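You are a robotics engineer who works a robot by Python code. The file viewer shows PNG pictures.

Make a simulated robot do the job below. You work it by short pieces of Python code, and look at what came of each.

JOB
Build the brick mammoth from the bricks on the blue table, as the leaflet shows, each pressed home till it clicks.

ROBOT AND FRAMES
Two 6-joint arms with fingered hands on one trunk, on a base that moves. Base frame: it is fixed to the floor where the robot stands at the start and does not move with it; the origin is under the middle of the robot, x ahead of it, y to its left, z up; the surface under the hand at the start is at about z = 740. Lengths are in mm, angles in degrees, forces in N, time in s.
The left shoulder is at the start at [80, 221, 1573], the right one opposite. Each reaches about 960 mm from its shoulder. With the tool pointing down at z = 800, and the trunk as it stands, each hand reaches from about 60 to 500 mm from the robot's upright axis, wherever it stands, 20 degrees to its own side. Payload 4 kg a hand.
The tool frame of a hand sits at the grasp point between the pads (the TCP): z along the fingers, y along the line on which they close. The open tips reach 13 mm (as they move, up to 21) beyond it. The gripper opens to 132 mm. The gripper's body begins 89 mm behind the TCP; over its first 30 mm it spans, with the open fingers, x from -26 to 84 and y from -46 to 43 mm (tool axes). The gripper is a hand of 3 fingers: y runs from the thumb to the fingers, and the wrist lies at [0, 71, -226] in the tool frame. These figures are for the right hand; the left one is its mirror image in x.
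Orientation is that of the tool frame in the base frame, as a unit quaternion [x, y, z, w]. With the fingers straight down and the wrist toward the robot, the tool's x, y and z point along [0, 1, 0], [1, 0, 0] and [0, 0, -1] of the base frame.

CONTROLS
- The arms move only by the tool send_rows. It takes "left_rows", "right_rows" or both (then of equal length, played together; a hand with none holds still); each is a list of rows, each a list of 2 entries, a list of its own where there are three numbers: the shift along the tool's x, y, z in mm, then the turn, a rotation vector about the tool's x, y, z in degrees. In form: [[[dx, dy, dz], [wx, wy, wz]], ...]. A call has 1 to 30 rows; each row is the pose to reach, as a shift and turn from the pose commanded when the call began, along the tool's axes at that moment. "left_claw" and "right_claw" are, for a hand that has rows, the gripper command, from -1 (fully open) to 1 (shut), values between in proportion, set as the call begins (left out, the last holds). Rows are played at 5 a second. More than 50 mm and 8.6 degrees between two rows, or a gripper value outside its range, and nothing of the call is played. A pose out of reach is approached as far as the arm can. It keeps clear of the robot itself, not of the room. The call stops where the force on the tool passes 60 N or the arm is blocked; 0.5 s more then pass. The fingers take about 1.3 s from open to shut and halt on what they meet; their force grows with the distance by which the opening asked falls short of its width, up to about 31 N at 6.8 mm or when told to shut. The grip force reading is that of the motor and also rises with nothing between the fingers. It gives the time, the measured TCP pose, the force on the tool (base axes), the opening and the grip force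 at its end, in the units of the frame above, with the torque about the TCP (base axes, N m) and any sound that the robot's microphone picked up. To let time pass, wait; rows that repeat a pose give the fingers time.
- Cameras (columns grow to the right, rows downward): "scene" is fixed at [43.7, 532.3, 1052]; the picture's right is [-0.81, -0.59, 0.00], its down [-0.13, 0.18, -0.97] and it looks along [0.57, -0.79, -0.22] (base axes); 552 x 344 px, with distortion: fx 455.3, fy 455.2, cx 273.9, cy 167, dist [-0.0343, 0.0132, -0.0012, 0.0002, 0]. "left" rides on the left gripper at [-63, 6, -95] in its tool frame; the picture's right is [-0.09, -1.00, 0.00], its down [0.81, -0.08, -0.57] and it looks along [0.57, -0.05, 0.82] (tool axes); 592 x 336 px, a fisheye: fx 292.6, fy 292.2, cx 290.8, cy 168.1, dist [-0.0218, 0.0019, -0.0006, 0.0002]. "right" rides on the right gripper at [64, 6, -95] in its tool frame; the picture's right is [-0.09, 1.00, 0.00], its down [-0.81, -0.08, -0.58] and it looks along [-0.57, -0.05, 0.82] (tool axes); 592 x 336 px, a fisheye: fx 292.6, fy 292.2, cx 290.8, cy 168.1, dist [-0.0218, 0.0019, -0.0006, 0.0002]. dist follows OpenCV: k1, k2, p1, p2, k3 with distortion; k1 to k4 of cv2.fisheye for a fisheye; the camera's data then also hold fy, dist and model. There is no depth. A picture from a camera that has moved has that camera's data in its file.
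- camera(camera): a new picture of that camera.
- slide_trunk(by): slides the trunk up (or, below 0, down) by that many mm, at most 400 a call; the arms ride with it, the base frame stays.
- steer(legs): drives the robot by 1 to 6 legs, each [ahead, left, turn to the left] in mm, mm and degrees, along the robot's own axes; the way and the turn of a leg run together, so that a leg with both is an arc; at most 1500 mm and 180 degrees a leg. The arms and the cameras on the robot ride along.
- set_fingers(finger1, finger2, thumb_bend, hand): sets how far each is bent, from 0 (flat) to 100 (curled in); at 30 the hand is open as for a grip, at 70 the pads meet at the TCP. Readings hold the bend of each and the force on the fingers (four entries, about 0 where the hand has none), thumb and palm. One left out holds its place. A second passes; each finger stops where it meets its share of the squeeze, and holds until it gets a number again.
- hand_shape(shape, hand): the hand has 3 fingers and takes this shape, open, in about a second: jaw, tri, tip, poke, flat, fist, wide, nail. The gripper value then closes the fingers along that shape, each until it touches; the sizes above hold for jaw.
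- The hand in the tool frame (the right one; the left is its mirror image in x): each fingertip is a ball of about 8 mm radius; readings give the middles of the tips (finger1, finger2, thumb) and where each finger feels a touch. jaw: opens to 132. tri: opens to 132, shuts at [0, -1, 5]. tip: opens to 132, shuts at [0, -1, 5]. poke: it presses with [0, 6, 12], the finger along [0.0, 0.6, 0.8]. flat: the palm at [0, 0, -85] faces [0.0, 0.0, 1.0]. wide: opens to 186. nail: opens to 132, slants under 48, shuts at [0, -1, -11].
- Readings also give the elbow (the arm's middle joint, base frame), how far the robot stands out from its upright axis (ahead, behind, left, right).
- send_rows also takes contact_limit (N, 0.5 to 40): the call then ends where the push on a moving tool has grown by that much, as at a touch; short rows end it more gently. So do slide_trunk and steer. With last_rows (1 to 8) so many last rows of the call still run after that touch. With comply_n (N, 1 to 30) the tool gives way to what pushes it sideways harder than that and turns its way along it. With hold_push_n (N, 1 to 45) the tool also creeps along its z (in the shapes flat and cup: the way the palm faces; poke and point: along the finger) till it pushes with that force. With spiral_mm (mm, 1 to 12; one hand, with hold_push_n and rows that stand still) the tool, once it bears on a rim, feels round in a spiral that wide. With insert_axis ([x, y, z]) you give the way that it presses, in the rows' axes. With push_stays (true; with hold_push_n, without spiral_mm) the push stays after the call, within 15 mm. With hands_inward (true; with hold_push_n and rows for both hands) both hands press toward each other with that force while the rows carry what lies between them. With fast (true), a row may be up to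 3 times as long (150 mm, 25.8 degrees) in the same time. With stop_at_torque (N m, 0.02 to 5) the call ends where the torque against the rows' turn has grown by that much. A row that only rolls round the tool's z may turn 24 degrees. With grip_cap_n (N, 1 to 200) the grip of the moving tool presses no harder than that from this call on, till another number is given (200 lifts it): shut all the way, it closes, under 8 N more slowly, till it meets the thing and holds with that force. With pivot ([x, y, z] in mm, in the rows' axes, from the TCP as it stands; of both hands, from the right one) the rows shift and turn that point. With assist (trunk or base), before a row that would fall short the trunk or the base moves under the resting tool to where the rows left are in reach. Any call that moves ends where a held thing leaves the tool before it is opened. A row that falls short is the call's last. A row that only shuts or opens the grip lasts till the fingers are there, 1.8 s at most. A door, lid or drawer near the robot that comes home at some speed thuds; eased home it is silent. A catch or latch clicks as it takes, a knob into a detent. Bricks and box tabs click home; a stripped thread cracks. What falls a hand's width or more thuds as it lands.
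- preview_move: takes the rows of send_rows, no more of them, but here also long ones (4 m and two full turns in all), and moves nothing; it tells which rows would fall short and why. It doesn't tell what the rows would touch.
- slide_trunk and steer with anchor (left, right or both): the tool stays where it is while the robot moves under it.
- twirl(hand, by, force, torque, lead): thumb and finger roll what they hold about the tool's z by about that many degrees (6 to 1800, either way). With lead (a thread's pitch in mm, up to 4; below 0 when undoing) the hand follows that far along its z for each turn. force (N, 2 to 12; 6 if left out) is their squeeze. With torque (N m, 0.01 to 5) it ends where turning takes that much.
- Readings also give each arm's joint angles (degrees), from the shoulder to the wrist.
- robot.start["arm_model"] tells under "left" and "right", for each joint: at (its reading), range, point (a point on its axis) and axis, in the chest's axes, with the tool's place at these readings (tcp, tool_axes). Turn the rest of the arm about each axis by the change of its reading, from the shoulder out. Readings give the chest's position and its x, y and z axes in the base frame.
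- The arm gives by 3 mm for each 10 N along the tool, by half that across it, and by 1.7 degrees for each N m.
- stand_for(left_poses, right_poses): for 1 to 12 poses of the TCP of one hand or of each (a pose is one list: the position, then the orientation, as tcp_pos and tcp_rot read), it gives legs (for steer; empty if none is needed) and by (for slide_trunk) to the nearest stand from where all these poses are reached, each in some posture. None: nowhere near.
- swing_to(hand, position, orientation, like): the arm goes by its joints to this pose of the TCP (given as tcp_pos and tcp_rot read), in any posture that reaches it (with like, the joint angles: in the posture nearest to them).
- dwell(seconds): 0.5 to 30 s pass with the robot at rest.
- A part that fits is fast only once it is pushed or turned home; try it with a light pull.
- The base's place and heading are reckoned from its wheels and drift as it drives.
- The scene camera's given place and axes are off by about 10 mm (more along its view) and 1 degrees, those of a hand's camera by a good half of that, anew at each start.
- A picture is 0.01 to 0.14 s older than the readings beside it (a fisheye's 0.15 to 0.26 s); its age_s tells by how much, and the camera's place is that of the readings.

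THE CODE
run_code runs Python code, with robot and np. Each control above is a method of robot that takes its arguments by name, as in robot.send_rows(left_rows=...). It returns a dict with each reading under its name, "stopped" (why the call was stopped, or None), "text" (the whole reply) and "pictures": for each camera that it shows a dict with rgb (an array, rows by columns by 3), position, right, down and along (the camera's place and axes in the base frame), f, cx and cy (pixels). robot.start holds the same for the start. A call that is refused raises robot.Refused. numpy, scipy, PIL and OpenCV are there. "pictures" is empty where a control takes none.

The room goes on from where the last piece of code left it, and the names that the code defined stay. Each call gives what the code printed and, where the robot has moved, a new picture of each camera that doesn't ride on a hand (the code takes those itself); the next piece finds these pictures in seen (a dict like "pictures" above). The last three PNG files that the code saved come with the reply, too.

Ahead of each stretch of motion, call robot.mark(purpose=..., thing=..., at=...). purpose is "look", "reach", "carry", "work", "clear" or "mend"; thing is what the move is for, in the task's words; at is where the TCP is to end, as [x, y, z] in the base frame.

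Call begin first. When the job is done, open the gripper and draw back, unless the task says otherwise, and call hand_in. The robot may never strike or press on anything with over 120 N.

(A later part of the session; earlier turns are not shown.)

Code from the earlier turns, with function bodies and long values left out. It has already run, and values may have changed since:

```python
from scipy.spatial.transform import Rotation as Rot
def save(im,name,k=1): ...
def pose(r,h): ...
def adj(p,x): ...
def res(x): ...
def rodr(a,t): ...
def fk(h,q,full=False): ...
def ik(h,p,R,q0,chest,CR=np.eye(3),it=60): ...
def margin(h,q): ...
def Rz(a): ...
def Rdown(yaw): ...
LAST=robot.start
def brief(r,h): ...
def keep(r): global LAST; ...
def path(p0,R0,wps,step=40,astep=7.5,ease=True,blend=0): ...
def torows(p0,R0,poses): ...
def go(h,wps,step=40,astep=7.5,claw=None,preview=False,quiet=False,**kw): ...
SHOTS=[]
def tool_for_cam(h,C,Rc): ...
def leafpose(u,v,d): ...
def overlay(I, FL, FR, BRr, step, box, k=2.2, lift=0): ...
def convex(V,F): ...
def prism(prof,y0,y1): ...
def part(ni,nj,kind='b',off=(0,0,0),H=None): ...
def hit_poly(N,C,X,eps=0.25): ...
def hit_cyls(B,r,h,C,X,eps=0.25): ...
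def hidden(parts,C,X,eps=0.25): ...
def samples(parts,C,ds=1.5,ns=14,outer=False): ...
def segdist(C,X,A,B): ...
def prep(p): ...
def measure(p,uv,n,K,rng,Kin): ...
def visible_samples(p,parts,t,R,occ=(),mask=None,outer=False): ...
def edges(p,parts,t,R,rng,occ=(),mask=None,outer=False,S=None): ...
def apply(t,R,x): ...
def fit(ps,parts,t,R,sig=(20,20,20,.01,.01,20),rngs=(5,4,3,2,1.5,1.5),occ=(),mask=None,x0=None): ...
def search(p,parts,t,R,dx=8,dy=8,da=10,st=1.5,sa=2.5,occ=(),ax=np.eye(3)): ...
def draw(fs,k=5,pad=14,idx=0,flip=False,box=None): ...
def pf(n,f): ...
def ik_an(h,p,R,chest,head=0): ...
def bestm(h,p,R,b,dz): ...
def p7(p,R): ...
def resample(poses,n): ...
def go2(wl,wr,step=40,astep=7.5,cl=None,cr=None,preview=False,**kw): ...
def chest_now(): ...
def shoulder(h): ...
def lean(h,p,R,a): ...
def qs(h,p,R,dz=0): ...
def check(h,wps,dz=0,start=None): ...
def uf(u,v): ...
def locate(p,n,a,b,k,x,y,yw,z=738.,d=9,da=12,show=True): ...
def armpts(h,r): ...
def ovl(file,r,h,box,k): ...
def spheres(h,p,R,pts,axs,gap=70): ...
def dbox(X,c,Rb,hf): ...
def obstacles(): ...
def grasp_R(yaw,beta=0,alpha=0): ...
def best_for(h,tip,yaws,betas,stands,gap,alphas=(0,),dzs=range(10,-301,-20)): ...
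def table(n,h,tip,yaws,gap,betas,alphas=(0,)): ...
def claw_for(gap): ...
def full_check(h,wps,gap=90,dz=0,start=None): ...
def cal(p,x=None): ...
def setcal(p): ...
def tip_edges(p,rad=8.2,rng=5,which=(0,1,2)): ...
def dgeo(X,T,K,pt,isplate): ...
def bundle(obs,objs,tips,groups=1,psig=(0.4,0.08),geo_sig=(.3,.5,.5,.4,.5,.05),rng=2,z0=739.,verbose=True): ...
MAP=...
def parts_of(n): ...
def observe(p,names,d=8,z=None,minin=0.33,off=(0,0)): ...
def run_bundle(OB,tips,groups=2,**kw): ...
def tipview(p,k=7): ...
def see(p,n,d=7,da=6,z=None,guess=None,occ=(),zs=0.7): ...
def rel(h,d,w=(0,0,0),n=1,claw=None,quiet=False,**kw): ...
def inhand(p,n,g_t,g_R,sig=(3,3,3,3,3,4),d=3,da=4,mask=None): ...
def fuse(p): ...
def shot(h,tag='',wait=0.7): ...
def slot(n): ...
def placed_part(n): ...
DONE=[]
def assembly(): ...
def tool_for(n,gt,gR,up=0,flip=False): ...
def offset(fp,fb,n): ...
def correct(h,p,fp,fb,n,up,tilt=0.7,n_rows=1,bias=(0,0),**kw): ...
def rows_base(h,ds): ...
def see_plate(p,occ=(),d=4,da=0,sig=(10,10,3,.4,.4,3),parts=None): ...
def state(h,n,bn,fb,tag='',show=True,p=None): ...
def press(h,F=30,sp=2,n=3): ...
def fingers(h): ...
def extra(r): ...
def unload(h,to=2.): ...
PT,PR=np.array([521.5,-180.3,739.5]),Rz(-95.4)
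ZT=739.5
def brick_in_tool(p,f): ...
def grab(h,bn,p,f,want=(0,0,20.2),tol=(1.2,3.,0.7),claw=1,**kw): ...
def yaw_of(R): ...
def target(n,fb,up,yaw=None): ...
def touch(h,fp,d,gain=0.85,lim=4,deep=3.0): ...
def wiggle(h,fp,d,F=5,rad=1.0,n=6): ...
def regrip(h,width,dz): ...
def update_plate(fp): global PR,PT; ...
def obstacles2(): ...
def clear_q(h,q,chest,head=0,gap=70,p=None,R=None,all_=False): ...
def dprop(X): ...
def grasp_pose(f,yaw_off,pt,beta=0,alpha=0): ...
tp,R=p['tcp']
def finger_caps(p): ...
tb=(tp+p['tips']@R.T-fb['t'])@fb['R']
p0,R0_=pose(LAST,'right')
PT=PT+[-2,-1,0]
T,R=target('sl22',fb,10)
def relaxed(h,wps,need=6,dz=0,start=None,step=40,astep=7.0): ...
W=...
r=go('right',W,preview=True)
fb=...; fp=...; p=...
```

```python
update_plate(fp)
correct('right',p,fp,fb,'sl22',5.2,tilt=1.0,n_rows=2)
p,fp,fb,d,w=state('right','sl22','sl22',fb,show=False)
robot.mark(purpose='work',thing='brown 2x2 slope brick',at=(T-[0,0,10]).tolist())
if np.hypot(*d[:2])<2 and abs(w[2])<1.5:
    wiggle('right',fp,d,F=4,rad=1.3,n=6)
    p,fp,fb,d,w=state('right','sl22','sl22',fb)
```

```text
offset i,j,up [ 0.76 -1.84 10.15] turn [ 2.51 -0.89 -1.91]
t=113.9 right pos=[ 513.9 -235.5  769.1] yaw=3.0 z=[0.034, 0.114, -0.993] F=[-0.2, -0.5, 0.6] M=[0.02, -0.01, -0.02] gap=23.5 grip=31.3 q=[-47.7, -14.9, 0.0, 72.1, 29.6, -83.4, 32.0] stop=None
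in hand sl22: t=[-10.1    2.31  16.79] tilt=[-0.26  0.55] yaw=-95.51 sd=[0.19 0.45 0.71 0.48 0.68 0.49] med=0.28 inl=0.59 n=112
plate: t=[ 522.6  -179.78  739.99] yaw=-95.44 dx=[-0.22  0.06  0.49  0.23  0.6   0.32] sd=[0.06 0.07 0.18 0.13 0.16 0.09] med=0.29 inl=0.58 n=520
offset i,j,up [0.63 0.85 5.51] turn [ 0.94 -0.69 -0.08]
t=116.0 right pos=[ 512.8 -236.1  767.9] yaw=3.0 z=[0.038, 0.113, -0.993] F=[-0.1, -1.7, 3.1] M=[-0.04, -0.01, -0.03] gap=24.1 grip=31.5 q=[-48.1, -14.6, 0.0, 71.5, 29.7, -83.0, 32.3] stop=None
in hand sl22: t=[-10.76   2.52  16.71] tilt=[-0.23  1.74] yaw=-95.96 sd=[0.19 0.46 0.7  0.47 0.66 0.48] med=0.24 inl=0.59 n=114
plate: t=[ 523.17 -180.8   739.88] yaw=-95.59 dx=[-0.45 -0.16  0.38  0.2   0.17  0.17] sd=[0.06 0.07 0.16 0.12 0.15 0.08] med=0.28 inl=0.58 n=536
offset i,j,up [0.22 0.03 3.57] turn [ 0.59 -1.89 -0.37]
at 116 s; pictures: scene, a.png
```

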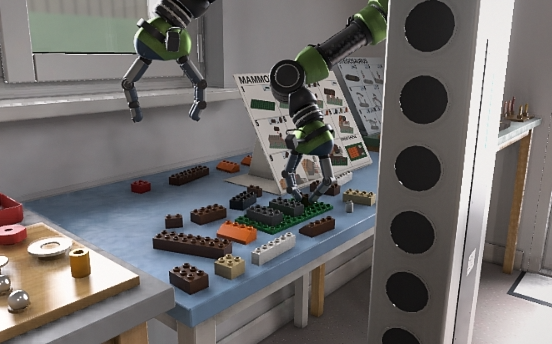

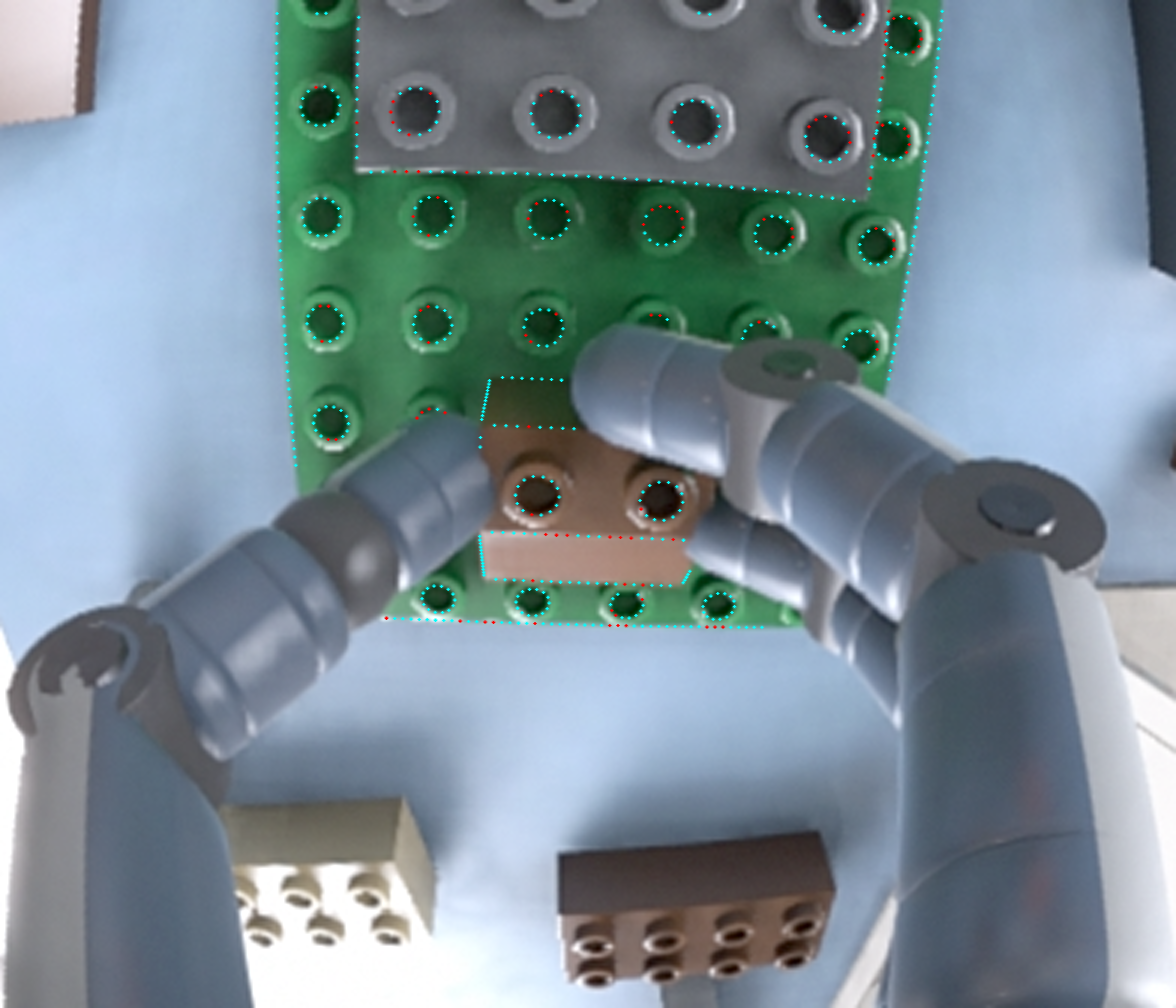

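```python
r=press('right',24,0,n=6)
p,fp,fb,d,w=state('right','sl22','sl22',fb)
```

```text
t=117.4 right pos=[ 512.  -235.8  762. ] yaw=3.0 z=[0.038, 0.11, -0.993] F=[-5.0, -1.3, 21.0] M=[-0.2, -0.03, -0.02] gap=26.8 grip=30.6 q=[-48.2, -14.0, 0.0, 69.9, 29.8, -82.2, 31.9] stop=None
   > heard: click
   tips [[12.1, 9.8, 0.8], [-11.4, 25.0, 4.1], [-0.7, -15.1, 1.5]] bend [71.0, 60.0, 64.0] ff [10.0, 21.8, 0.1, 0.0, 38.7, 0.0] touch [[5.6, 9.9, 0.3], [-10.4, 20.6, 4.2], [-0.9, -11.0, 2.8]]
in hand sl22: t=[-11.09   3.9   15.43] tilt=[-0.01  1.81] yaw=-95.81 sd=[0.17 0.52 0.73 0.51 0.68 0.46] med=0.20 inl=0.60 n=111
plate: t=[ 523.63 -180.16  739.55] yaw=-95.64 dx=[ 0.01 -0.33  0.05  0.16  0.02  0.12] sd=[0.05 0.07 0.16 0.11 0.15 0.08] med=0.27 inl=0.59 n=533
offset i,j,up [0.52 0.04 0.27] turn [ 0.22 -1.95 -0.17]
at 117 s; pictures: scene, a.png
```

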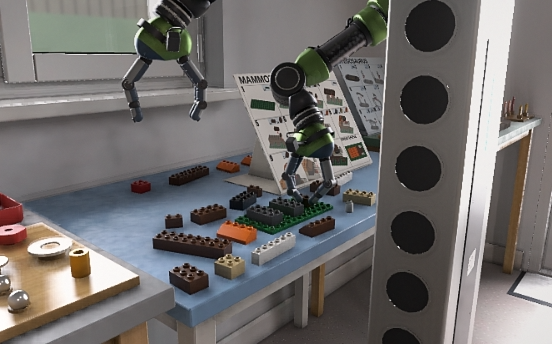

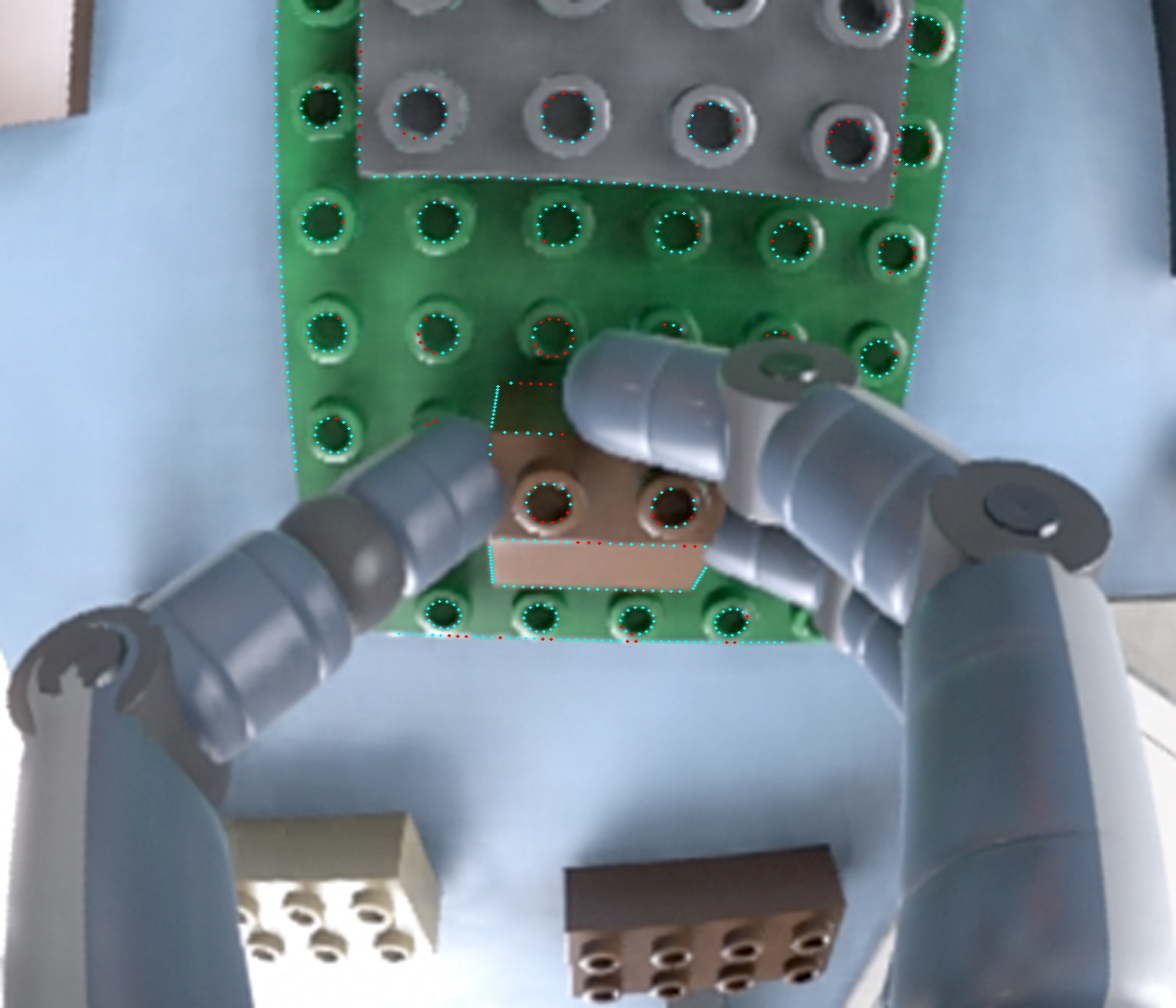

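```python
DONE.append('sl22'); update_plate(fp)
robot.mark(purpose='clear',thing='brown 2x2 slope brick',at=[520,-280,810])
unload('right'); rel('right',[0,0,0],claw=claw_for(46),quiet=True); fingers('right')
x,y,yw=MAP['I_br24']; MAP['I_br24']=(x-1,y-2.5,yw)
p0,R0_=pose(LAST,'right'); Th=np.array([x-1,y-2.5,805.])
W=[(p0+[0,-3,38],None),(Th,Rdown(0.6))]; full_check('right',W,gap=78)
rel('right',[0,-2,24],quiet=True)
robot.mark(purpose='reach',thing='brown 2x4 brick',at=[x,y,758])
go('right',W,claw=claw_for(78))
p=shot('right','hov_I'); f=see(p,'I_br24',d=5)
pl_=shot('left','chk'); save(draw(f,3,box=(0,0,592,336)),'a.png')
```

```text
t=118.2 right pos=[ 512.7 -235.1  762.5] yaw=3.0 z=[0.042, 0.109, -0.993] F=[-2.0, 1.6, 5.0] M=[-0.12, -0.15, -0.01] gap=26.7 grip=30.8 q=[-48.4, -14.3, 0.0, 70.5, 29.7, -82.1, 32.2] stop=None
   tips [[11.9, 28.7, 4.4], [-12.0, 32.6, 4.3], [-0.7, -28.8, 3.0]] bend [57.0, 55.0, 57.0] ff [0.0, 0.0, 0.0, 0.1, 0.3, 0.0] touch [None, None, [0.3, -26.3, 11.7]]
right 30/46le 25/49le 21/41le 18/34le 15/27le 13/23le | last q [ -15.  -22.    0.   84.   10. -101.   13.]
t=123.2 right pos=[ 539.4 -362.1  804.7] yaw=0.7 z=[0.003, 0.0, -1.0] F=[0.6, 0.1, 0.2] M=[0.02, 0.03, 0.0] gap=77.8 grip=0.0 q=[-16.3, -21.9, 0.0, 84.0, 10.3, -100.8, 14.3] stop=None
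I_br24: t=[ 538.82 -365.35  739.41] yaw=90.47 dx=[-0.45  0.08 -0.09 -0.02 -0.01 -0.08] sd=[0.1  0.16 0.32 0.19 0.19 0.25] med=0.20 inl=0.61 n=302
at 123 s; pictures: scene, a.png
```

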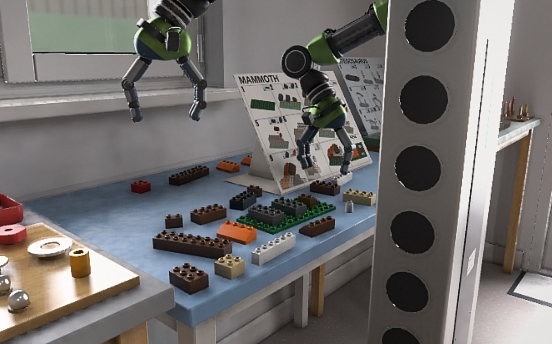

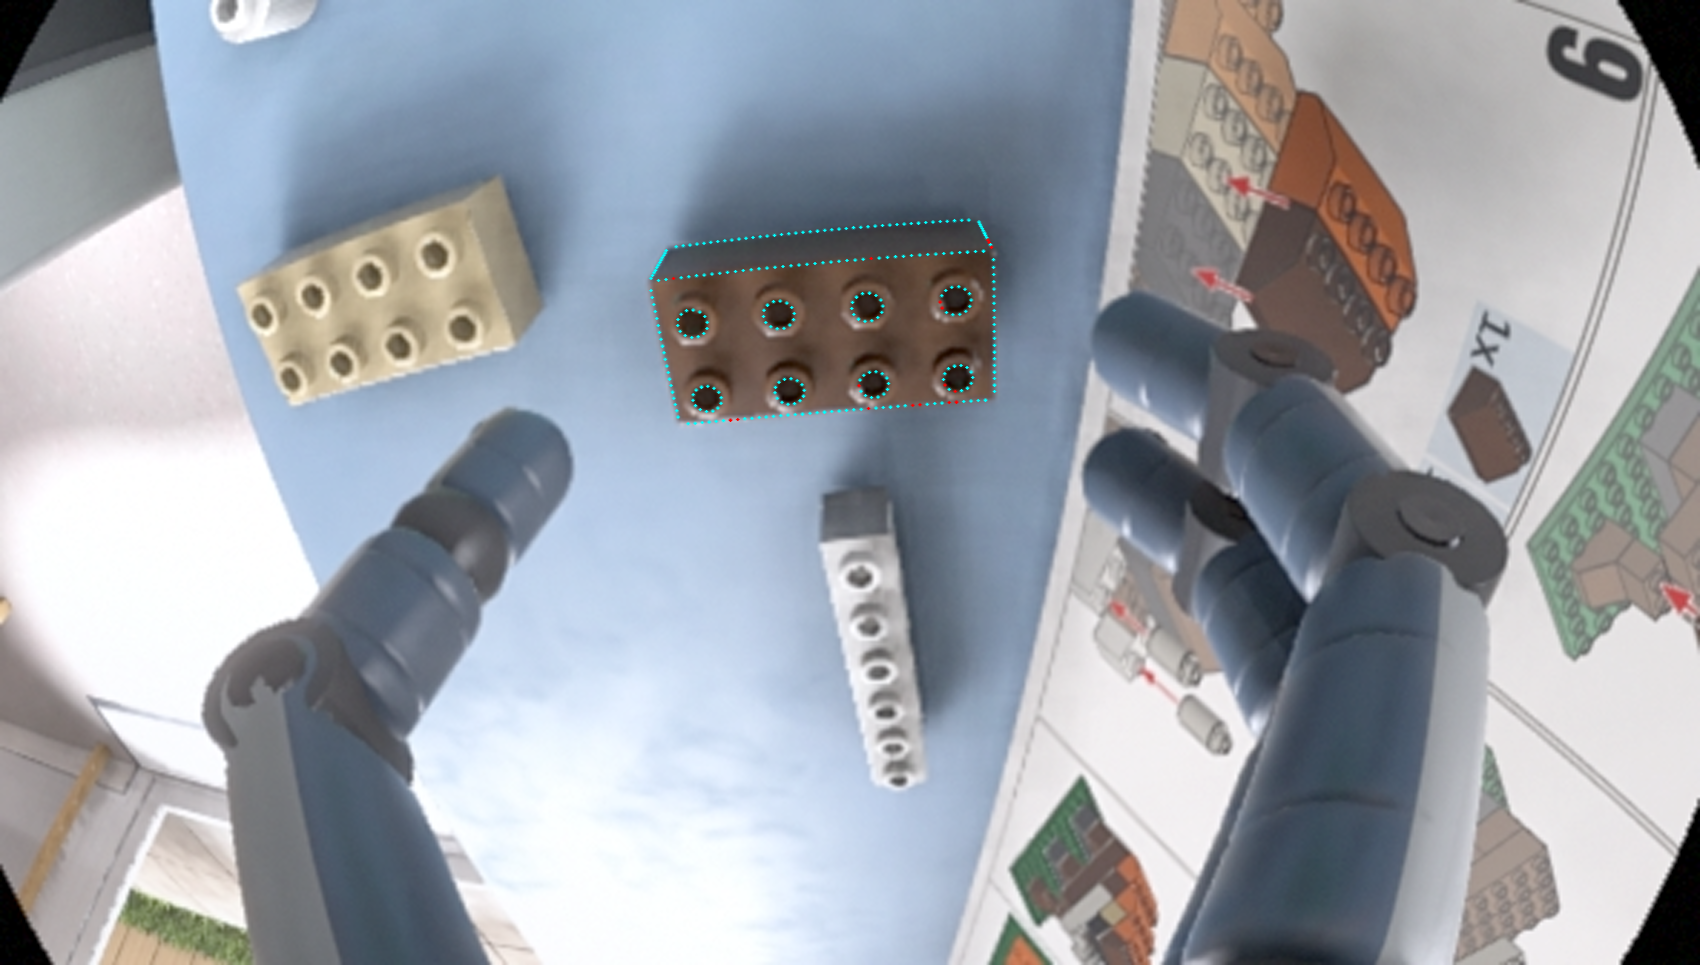

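```python
def pick(h,bn,f,yaw_off,pt=(0,0,13.5),beta=0,alpha=0,tol=(1.5,3,1.5),**kw):
    MAP[bn]=(*f['t'][:2],f['yaw']); T,Rg,want=grasp_pose(f,yaw_off,pt,beta,alpha)
    # the picture's own tool pose is the best guess of where the hand is
    e=pose(LAST,h)[0]-f['ps'][0]['tcp'][0]
    go(h,[(T+e,Rg)],step=25)
    p=shot(h,'pre_'+bn); f2=see(p,bn,d=3,da=2,zs=1.0); print('want',want)
    fb=grab(h,bn,p,f2,want=want,tol=tol,**kw); save(draw(fb,4,box=(130,30,470,270)),'b.png'); return fb
def seat(h,p,fp,fb,n,F=4,rad=1.3,nc=6,tilt=0.8,pre=None):
    d,w=offset(fp,fb,n); wv=-fp['R']@(w*[tilt,tilt,1]); tp,R=p['tcp']; r_=fb['t']-tp; piv=-(Rot.from_rotvec(np.radians(wv)).apply(r_)-r_)
    L=-np.array(d[:2]); a0=np.arctan2(L[1],L[0]); pts=[L,L]+[L+rad*np.array([np.cos(a0+a),np.sin(a0+a)]) for a in np.linspace(0,2*np.pi,nc+1)[:-1]]+[L,L]
    R=pose(LAST,h)[1]; rows=[[(R.T@(fp['R']@[a,b,0]+piv)).tolist(),(R.T@wv).tolist()] for a,b in pts]
    r=keep(robot.send_rows(**{h+'_rows':rows},hold_push_n=F,insert_axis=(R.T@[0,0,-1.]).tolist())); brief(r,h); extra(r); return r
def seated(d): return np.hypot(*d[:2])<0.6 and d[2]<4.05
fb=pick('right','I_br24',f,-90)
T,R=target('br24b',fb,8,-5); p0,R0_=pose(LAST,'right')
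W=[(p0+[-2,2,32],None),(T+[0,-70,22],R),(T+[0,0,14],R),(T,R)]
full_check('right',W,gap=64)
robot.mark(purpose='carry',thing='brown 2x4 brick',at=(T-[0,0,8]).tolist())
go('right',W)
p,fp,fb,d,w=state('right','br24b','I_br24',fb)
```

```text
t=124.4 right pos=[ 539.5 -364.8  759.6] yaw=0.7 z=[0.004, -0.001, -1.0] F=[-0.4, 0.5, 0.0] M=[0.04, 0.0, 0.02] gap=77.8 grip=0.1 q=[-15.6, -17.4, 0.0, 71.5, 9.5, -92.9, 12.3] stop=None
I_br24: t=[ 538.97 -363.74  738.49] yaw=90.42 dx=[ 0.16 -0.39 -1.01 -0.02 -0.01 -0.05] sd=[0.08 0.13 0.2  0.18 0.18 0.22] med=0.25 inl=0.56 n=296
want [ 0.   0.  18.5]
brick in tool [ 1.6  -0.62 20.35]
t=125.0 right pos=[ 538.4 -364.6  757. ] yaw=0.8 z=[0.003, -0.003, -1.0] F=[0.0, -0.3, -0.2] M=[-0.03, -0.02, 0.03] gap=77.8 grip=0.1 q=[-15.7, -17.3, 0.0, 71.0, 9.6, -92.4, 12.4] stop=None
t=126.4 right pos=[ 538.5 -364.5  756.9] yaw=0.8 z=[0.003, -0.003, -1.0] F=[-0.8, -0.4, -0.3] M=[-0.01, -0.01, -0.01] gap=56.9 grip=31.4 q=[-15.8, -17.3, 0.0, 70.9, 9.7, -92.4, 12.4] stop=None
   tips [[12.4, 37.3, 5.0], [-11.5, 37.5, 5.2], [-0.4, -37.6, 2.7]] bend [53.0, 53.0, 51.0] ff [15.7, 15.3, 0.0, 0.0, 31.0, 0.0] touch [[11.5, 32.1, 5.1], [-12.3, 32.2, 5.5], [0.0, -31.7, 2.7]]
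in hand I_br24: t=[ 1.11 -1.22 16.33] tilt=[0.86 0.23] yaw=91.17 sd=[0.14 0.16 0.22 0.39 0.49 0.3 ] med=0.25 inl=0.52 n=281
target [ 524.44 -181.38  789.44] -6.1
right 19/15le 17/29le 19/39le 22/49le 25/60le 27/83le 30/83le | last q [-54.  -8.   0.  70.  34. -84.  51.]
t=128.4 right pos=[ 523.2 -180.1  789.1] yaw=-6.3 z=[0.017, -0.004, -1.0] F=[0.6, 0.2, -1.1] M=[-0.01, 0.0, -0.03] gap=57.0 grip=31.1 q=[-55.5, -7.8, 0.0, 70.1, 34.1, -84.3, 51.9] stop=None
in hand I_br24: t=[ 1.14 -0.66 15.66] tilt=[0.88 0.63] yaw=84.04 sd=[0.14 0.18 0.22 0.41 0.45 0.32] med=0.27 inl=0.51 n=273
plate: t=[ 520.27 -181.59  738.75] yaw=-97.39 dx=[-0.96  0.17 -0.75  0.21  0.18 -1.75] sd=[0.05 0.08 0.14 0.09 0.15 0.05] med=0.33 inl=0.52 n=887
offset i,j,up [-2.86  2.48  9.41] turn [-0.6  -0.92  1.43]
at 128 s; pictures: scene, b.png, a.png
```

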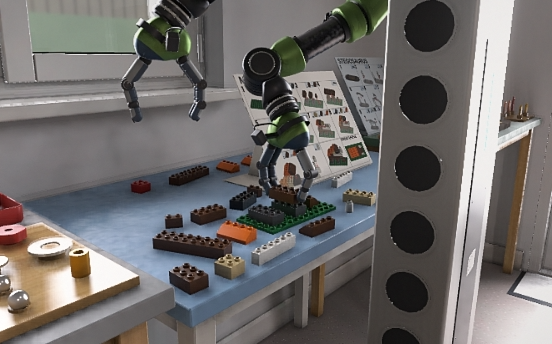

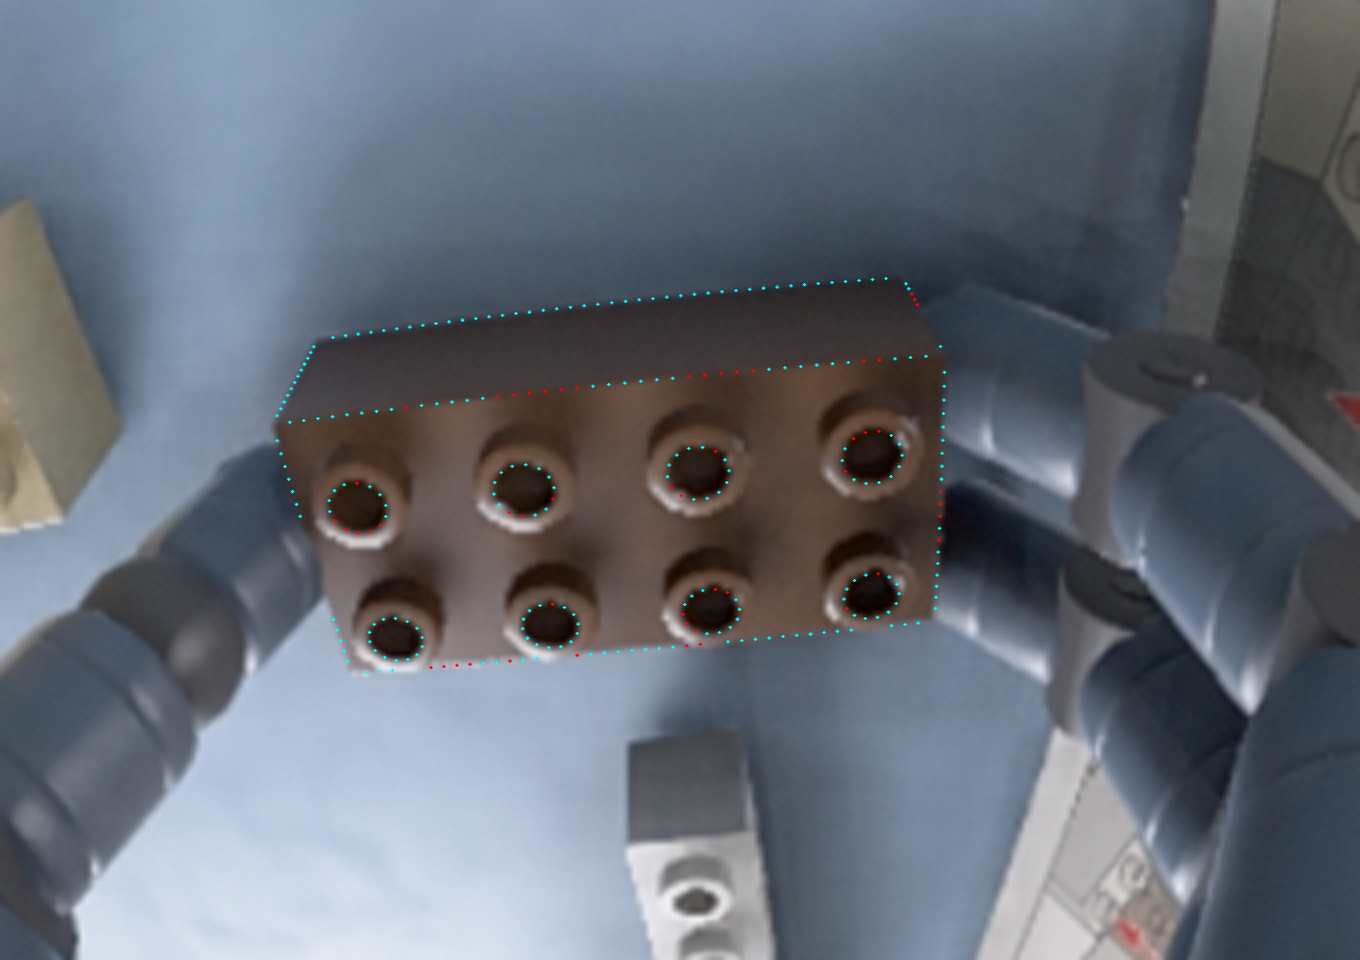

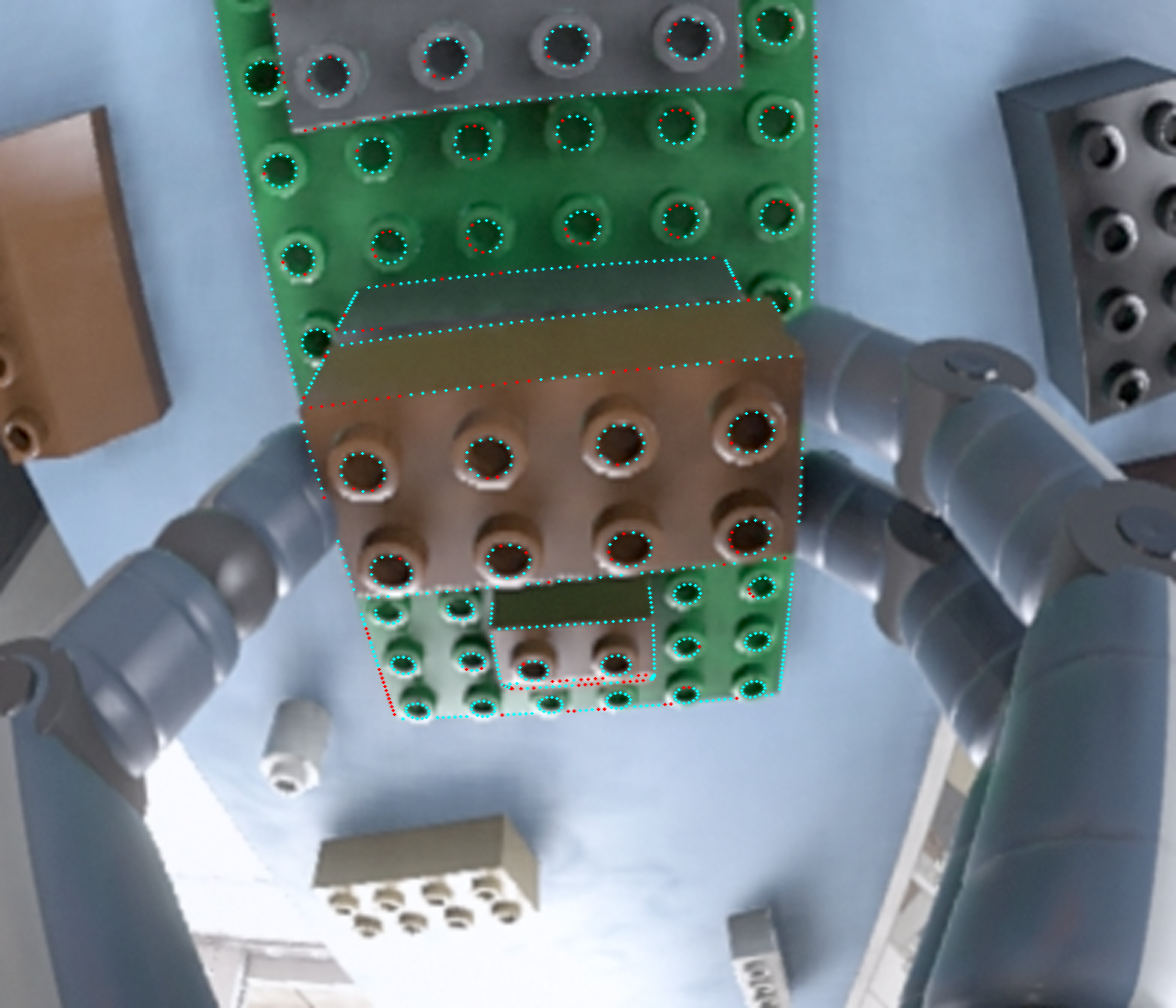

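```python
def put(h,n,bn,p,fp,fb,F=33,what='',tries=2,**kw):
    update_plate(fp); d,w=offset(fp,fb,n)
    robot.mark(purpose='work',thing=what,at=(pose(LAST,h)[0]-fp['R']@d).tolist())
    if np.hypot(*d[:2])>2.2 or d[2]>10.5 or np.abs(w).max()>2.5:
        correct(h,p,fp,fb,n,6.0,tilt=0.9,n_rows=2); p,fp,fb,d,w=state(h,n,bn,fb,show=False)
    for k in range(tries):
        seat(h,p,fp,fb,n,**kw); p,fp,fb,d,w=state(h,n,bn,fb,show=False)
        if seated(d): break
    ok=False
    if seated(d):
        r=press(h,F,0,n=6); ok='click' in r['text']
    p,fp,fb,d,w=state(h,n,bn,fb); update_plate(fp)
    if ok: DONE.append(n)
    print('CLICKED' if ok else 'NOT HOME'); return p,fp,fb,d,w
p,fp,fb,d,w=put('right','br24b','I_br24',p,fp,fb,what='brown 2x4 brick')
```

```text
offset i,j,up [-2.86  2.48  9.41] turn [-0.6  -0.92  1.43]
offset i,j,up [-2.86  2.48  9.41] turn [-0.6  -0.92  1.43]
t=129.3 right pos=[ 519.8 -183.3  786.2] yaw=-7.6 z=[0.025, 0.02, -0.999] F=[-0.8, 0.6, 0.7] M=[-0.01, -0.05, 0.01] gap=57.0 grip=30.7 q=[-55.3, -9.1, 0.0, 70.7, 34.8, -82.3, 51.4] stop=None
in hand I_br24: t=[ 1.09 -0.69 15.68] tilt=[ 0.4  -0.61] yaw=82.84 sd=[0.15 0.18 0.23 0.4  0.46 0.31] med=0.25 inl=0.54 n=273
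plate: t=[ 519.74 -183.58  739.48] yaw=-97.45 dx=[ 0.27 -0.39 -0.02  0.12  0.14 -0.06] sd=[0.05 0.07 0.13 0.09 0.14 0.05] med=0.28 inl=0.54 n=888
offset i,j,up [-1.3   0.42  5.24] turn [-0.33  0.46  0.29]
offset i,j,up [-1.3   0.42  5.24] turn [-0.33  0.46  0.29]
t=131.5 right pos=[ 519.1 -184.6  784.8] yaw=-8.0 z=[0.029, 0.009, -1.0] F=[0.3, 0.2, 3.6] M=[0.0, -0.02, 0.01] gap=57.0 grip=30.9 q=[-55.6, -9.2, 0.0, 70.5, 34.7, -81.7, 52.2] stop=None
in hand I_br24: t=[ 0.98 -0.77 15.51] tilt=[0.19 0.18] yaw=82.33 sd=[0.14 0.18 0.22 0.41 0.45 0.31] med=0.26 inl=0.51 n=275
plate: t=[ 519.51 -183.96  739.52] yaw=-97.73 dx=[ 0.04  0.03  0.02  0.02  0.2  -0.34] sd=[0.05 0.07 0.13 0.09 0.14 0.05] med=0.27 inl=0.54 n=881
offset i,j,up [-0.09 -0.01  3.71] turn [ 0.03 -0.2   0.06]
t=133.1 right pos=[ 519.8 -184.6  779.1] yaw=-8.0 z=[0.029, 0.012, -1.0] F=[-0.3, -3.0, 31.2] M=[-0.04, -0.03, -0.03] gap=57.1 grip=31.1 q=[-55.6, -8.5, 0.0, 68.8, 34.8, -80.7, 51.5] stop=None
   > heard: click
   tips [[11.4, 36.9, 4.5], [-11.5, 37.5, 5.2], [-0.4, -37.6, 2.7]] bend [53.0, 53.0, 51.0] ff [17.4, 17.5, 0.0, 0.0, 35.4, 0.0] touch [[10.7, 31.8, 6.0], [-11.7, 32.3, 4.2], [-0.5, -32.4, 2.4]]
in hand I_br24: t=[ 0.72 -0.55 13.74] tilt=[0.61 0.81] yaw=82.17 sd=[0.14 0.2  0.22 0.42 0.46 0.32] med=0.28 inl=0.47 n=284
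plate: t=[ 519.51 -183.66  739.61] yaw=-97.78 dx=[ 0.04  0.33  0.11 -0.01  0.24 -0.39] sd=[0.05 0.07 0.13 0.09 0.14 0.05] med=0.28 inl=0.51 n=880
offset i,j,up [-0.03 -0.12  0.37] turn [-0.25 -0.84 -0.06]
CLICKED
at 133 s; pictures: scene, a.png
```

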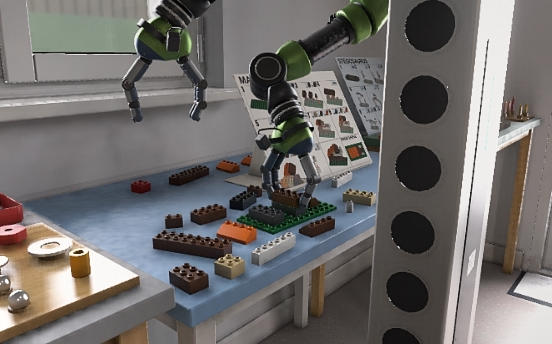

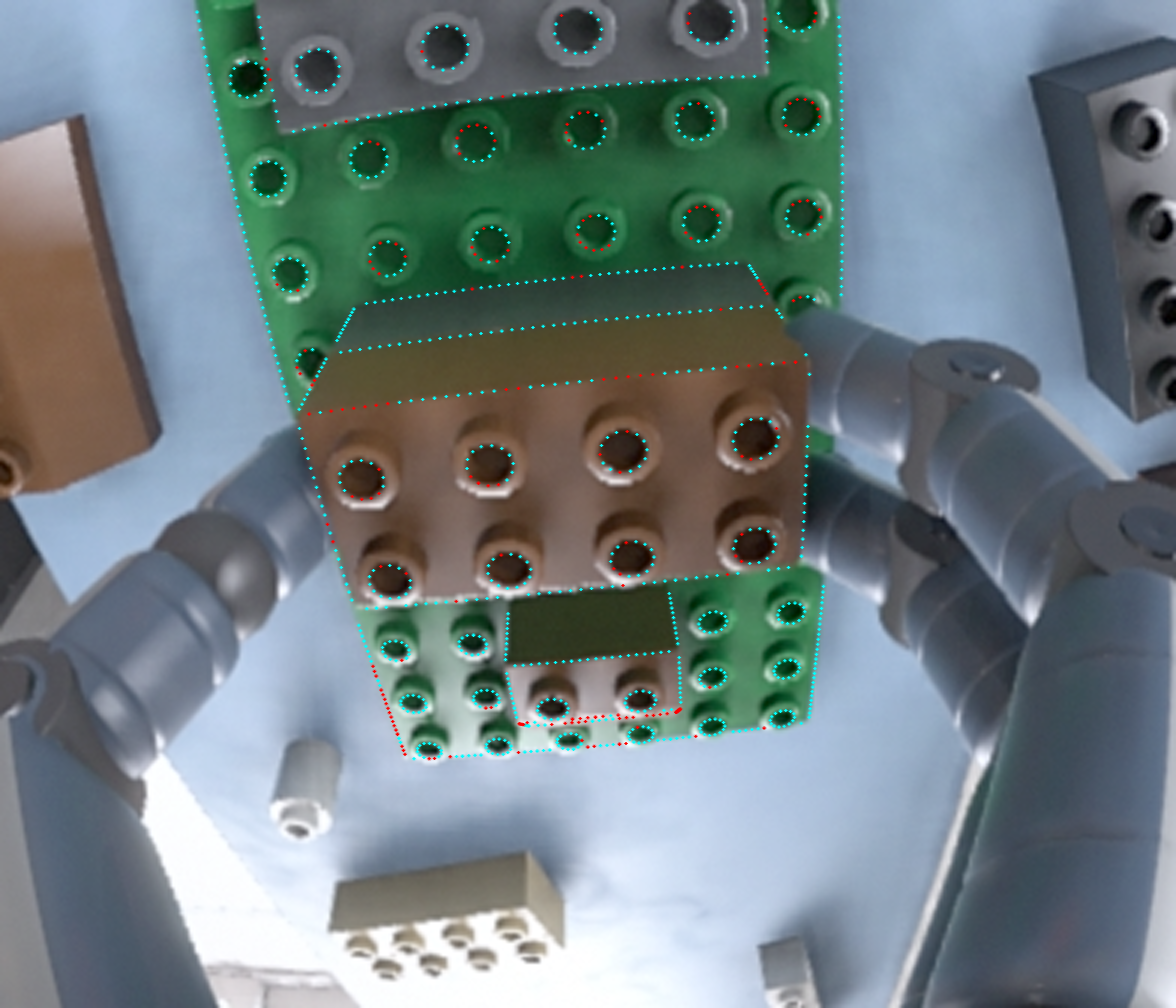

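```python
def release(h,gap,what,at):
    robot.mark(purpose='clear',thing=what,at=[float(v) for v in at])
    unload(h,0.); rel(h,[0,0,0],claw=claw_for(gap),quiet=True)
release('right',78,'brown 2x4 brick',[560,-430,900])
p0,R0_=pose(LAST,'right')
W=relaxed('right',[(p0+[0,0,38],None),([545,-330,860],Rdown(15)),([570,-440,900],Rdown(60))]); full_check('right',W)
go('right',W)
p=shot('left','far_L'); f=see(p,'L_br12',guess=(652,-5.6,-38.6),d=4)
def pinch_pose(h,f,long_az,finger,pt,span,beta=0):
    """thumb and one finger (0 or 1) along azimuth long_az; their midpoint at pt of the brick"""
    fx=(12 if finger==0 else -12)*(1 if h=='right' else -1); sk=np.degrees(np.arcsin(fx/span))
    R=Rdown(long_az)@Rot.from_euler('y',beta,degrees=True).as_matrix()@Rot.from_euler('z',sk,degrees=True).as_matrix()
    t=np.array([*f['t'][:2],ZT]); T=t+Rz(f['yaw'])@np.array(pt,float)-R@[fx/2,0,3.8]
    print('pinch yaw',yaw_of(R),'line az',np.degrees(np.arctan2(*(R@[fx,np.sqrt(span**2-fx**2),0])[[1,0]])))
    return T,R,R.T@(t-T)
T,Rg,want=pinch_pose('left',f,f['yaw']-90,0,(0,0,13),43.4); print(T,want)
W=[(T+[0,0,45],Rg),(T,Rg)]; full_check('left',W,gap=40)
```

```text
t=133.9 right pos=[ 518.9 -185.4  781.5] yaw=-8.0 z=[0.029, 0.009, -1.0] F=[0.1, 1.1, 3.2] M=[0.01, -0.01, 0.0] gap=57.2 grip=31.3 q=[-55.6, -8.9, 0.0, 69.6, 34.7, -81.2, 51.7] stop=None
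lean [0, 0, 0, 0, 0, 4, 6, 6, 6, 4, 2, 0, 0]
right 30/77le 22/67le 15/49le 9/44le 6/42le 7/43le 7/43le 7/44le 7/45le 7/46le 9/48le 11/49le | last q [ -10.  -30.    0.  106.  -30. -103.  -49.]
t=138.0 right pos=[ 568.4 -439.3  899.1] yaw=59.9 z=[-0.003, -0.003, -1.0] F=[0.5, 0.7, 0.5] M=[-0.03, 0.01, -0.01] gap=76.9 grip=0.0 q=[-11.2, -29.7, 0.0, 106.4, -29.8, -103.9, -48.6] stop=None
L_br12: t=[654.91  -5.64 739.41] yaw=-38.51 dx=[-0.09 -0.04 -0.09  0.   -0.    0.09] sd=[0.26 0.23 0.68 0.2  0.2  1.25] med=0.17 inl=0.78 n=132
pinch yaw -112.45750422867165 line az -128.50879118496582
[660.45  -7.94 756.3 ] [-6.   0.  16.8]
left 35/199gr 37/177gr 38/161gr 41/152gr 45/144gr 48/140gr | last q [-28. -10.   0.  65. -44. -67. -63.]
at 138 s; pictures: scene
```

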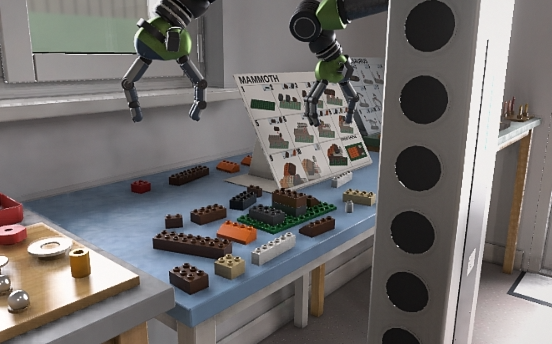

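```python
f=see(p,'A_br24',guess=(629,-73,-9),d=4)
T,Rg,want=grasp_pose(f,-90,(0,-1.5,14.5))
robot.mark(purpose='reach',thing='brown 2x4 brick',at=T.tolist())
go('left',[(T+[0,0,40],Rg)],claw=claw_for(74))
p=shot('left','hov_A'); f=see(p,'A_br24',d=4)
fb=pick('left','A_br24',f,-90,pt=(0,-1.5,14.5))
T,R=target('br24a',fb,8,172); p0,R0_=pose(LAST,'left')
W=[(p0+[0,0,38],None),(T+[25,15,24],Rdown(-170)),(T+[0,0,12],R),(T,R)]
full_check('left',W,gap=64); r=go('left',W,preview=True)
if 'every row' in r['text']:
    robot.mark(purpose='carry',thing='brown 2x4 brick',at=(T-[0,0,8]).tolist())
    go('left',W)
    p,fp,fb,d,w=state('left','br24a','A_br24',fb)
```

```text
A_br24: t=[630.57 -72.94 739.3 ] yaw=-9.07 dx=[-0.43  0.06 -0.2   0.01  0.   -0.07] sd=[0.16 0.29 0.62 0.2  0.19 0.35] med=0.15 inl=0.66 n=334
t=139.8 left pos=[630.2 -75.3 800.8] yaw=-99.2 z=[0.002, 0.002, -1.0] F=[0.3, 0.2, -0.2] M=[0.01, -0.02, -0.01] gap=72.7 grip=0.1 q=[-44.1, -11.4, 0.0, 75.3, -32.2, -89.5, -47.5] stop=None
A_br24: t=[630.23 -74.14 738.19] yaw=-8.61 dx=[ 0.1  -0.61 -1.31  0.01 -0.01  0.47] sd=[0.15 0.09 0.29 0.19 0.19 0.24] med=0.24 inl=0.63 n=302
t=141.2 left pos=[629.8 -72.8 757.2] yaw=-98.7 z=[-0.004, -0.004, -1.0] F=[-0.3, 0.1, -0.5] M=[0.0, 0.01, -0.01] gap=72.7 grip=0.1 q=[-43.2, -6.7, 0.0, 62.0, -32.2, -82.1, -43.5] stop=None
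A_br24: t=[631.67 -72.12 739.33] yaw=-8.96 dx=[ 0.44  0.03 -0.17  0.   -0.   -0.35] sd=[0.13 0.09 0.2  0.19 0.18 0.23] med=0.30 inl=0.51 n=290
want [-0.  -1.5 19.5]
brick in tool [ 0.98 -1.52 17.73]
t=141.7 left pos=[629.7 -73.7 758.5] yaw=-98.6 z=[-0.004, -0.004, -1.0] F=[0.2, -0.1, -0.6] M=[0.02, 0.01, 0.01] gap=72.7 grip=0.1 q=[-43.1, -6.8, 0.0, 62.5, -32.1, -82.3, -43.8] stop=None
t=143.5 left pos=[630.1 -74.  758.3] yaw=-98.6 z=[-0.006, -0.002, -1.0] F=[0.4, -0.2, 0.1] M=[0.02, 0.01, 0.01] gap=57.4 grip=30.9 q=[-43.1, -6.7, 0.0, 62.4, -32.1, -82.3, -43.8] stop=None
   tips [[-12.6, 38.2, 5.0], [12.2, 37.6, 4.6], [-0.6, -35.8, 2.5]] bend [52.0, 52.0, 52.0] ff [15.5, 15.8, 0.1, 0.0, 31.3, 0.0] touch [[-11.3, 33.8, 4.6], [11.9, 32.9, 5.1], [0.8, -31.1, 3.7]]
in hand A_br24: t=[-0.45  1.09 18.38] tilt=[-0.62 -0.98] yaw=-9.04 sd=[0.16 0.14 0.23 0.49 0.41 0.32] med=0.27 inl=0.52 n=263
target [ 529.53 -121.13  791.45] 172.6
left 29/136le 27/148le 29/146le 31/145le 33/146le 36/149le 38/152le 41/156le 43/160le 40/165le 38/171le 35/172le 32/162le 29/153le 29/149le | last q [-78. -25.   0.  83. -47. -54. -83.]
15 every row is in reach
left fingertips at the last pose, as now bent (base frame): [[495.0, -104.0, 788.0], [492.0, -127.0, 787.0], [567.0, -125.0, 788.0]]
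t=147.1 left pos=[ 530.  -120.5  792.9] yaw=172.8 z=[-0.018, 0.014, -1.0] F=[0.0, -0.5, 0.4] M=[-0.03, -0.01, 0.0] gap=57.4 grip=30.6 q=[-79.0, -25.1, 0.0, 83.6, -46.7, -55.3, -82.3] stop=None
in hand A_br24: t=[-0.49  1.23 18.28] tilt=[0.34 0.23] yaw=-97.83 sd=[0.14 0.17 0.22 0.38 0.48 0.33] med=0.27 inl=0.57 n=263
plate: t=[ 518.88 -185.05  738.22] yaw=-97.98 dx=[ 0.17 -1.39 -1.28 -0.2   0.19 -0.2 ] sd=[0.06 0.09 0.11 0.09 0.11 0.05] med=0.26 inl=0.50 n=1115
offset i,j,up [-2.27  0.83 10.74] turn [-0.14 -0.06  0.16]
at 147 s; pictures: scene, b.png, a.png
```

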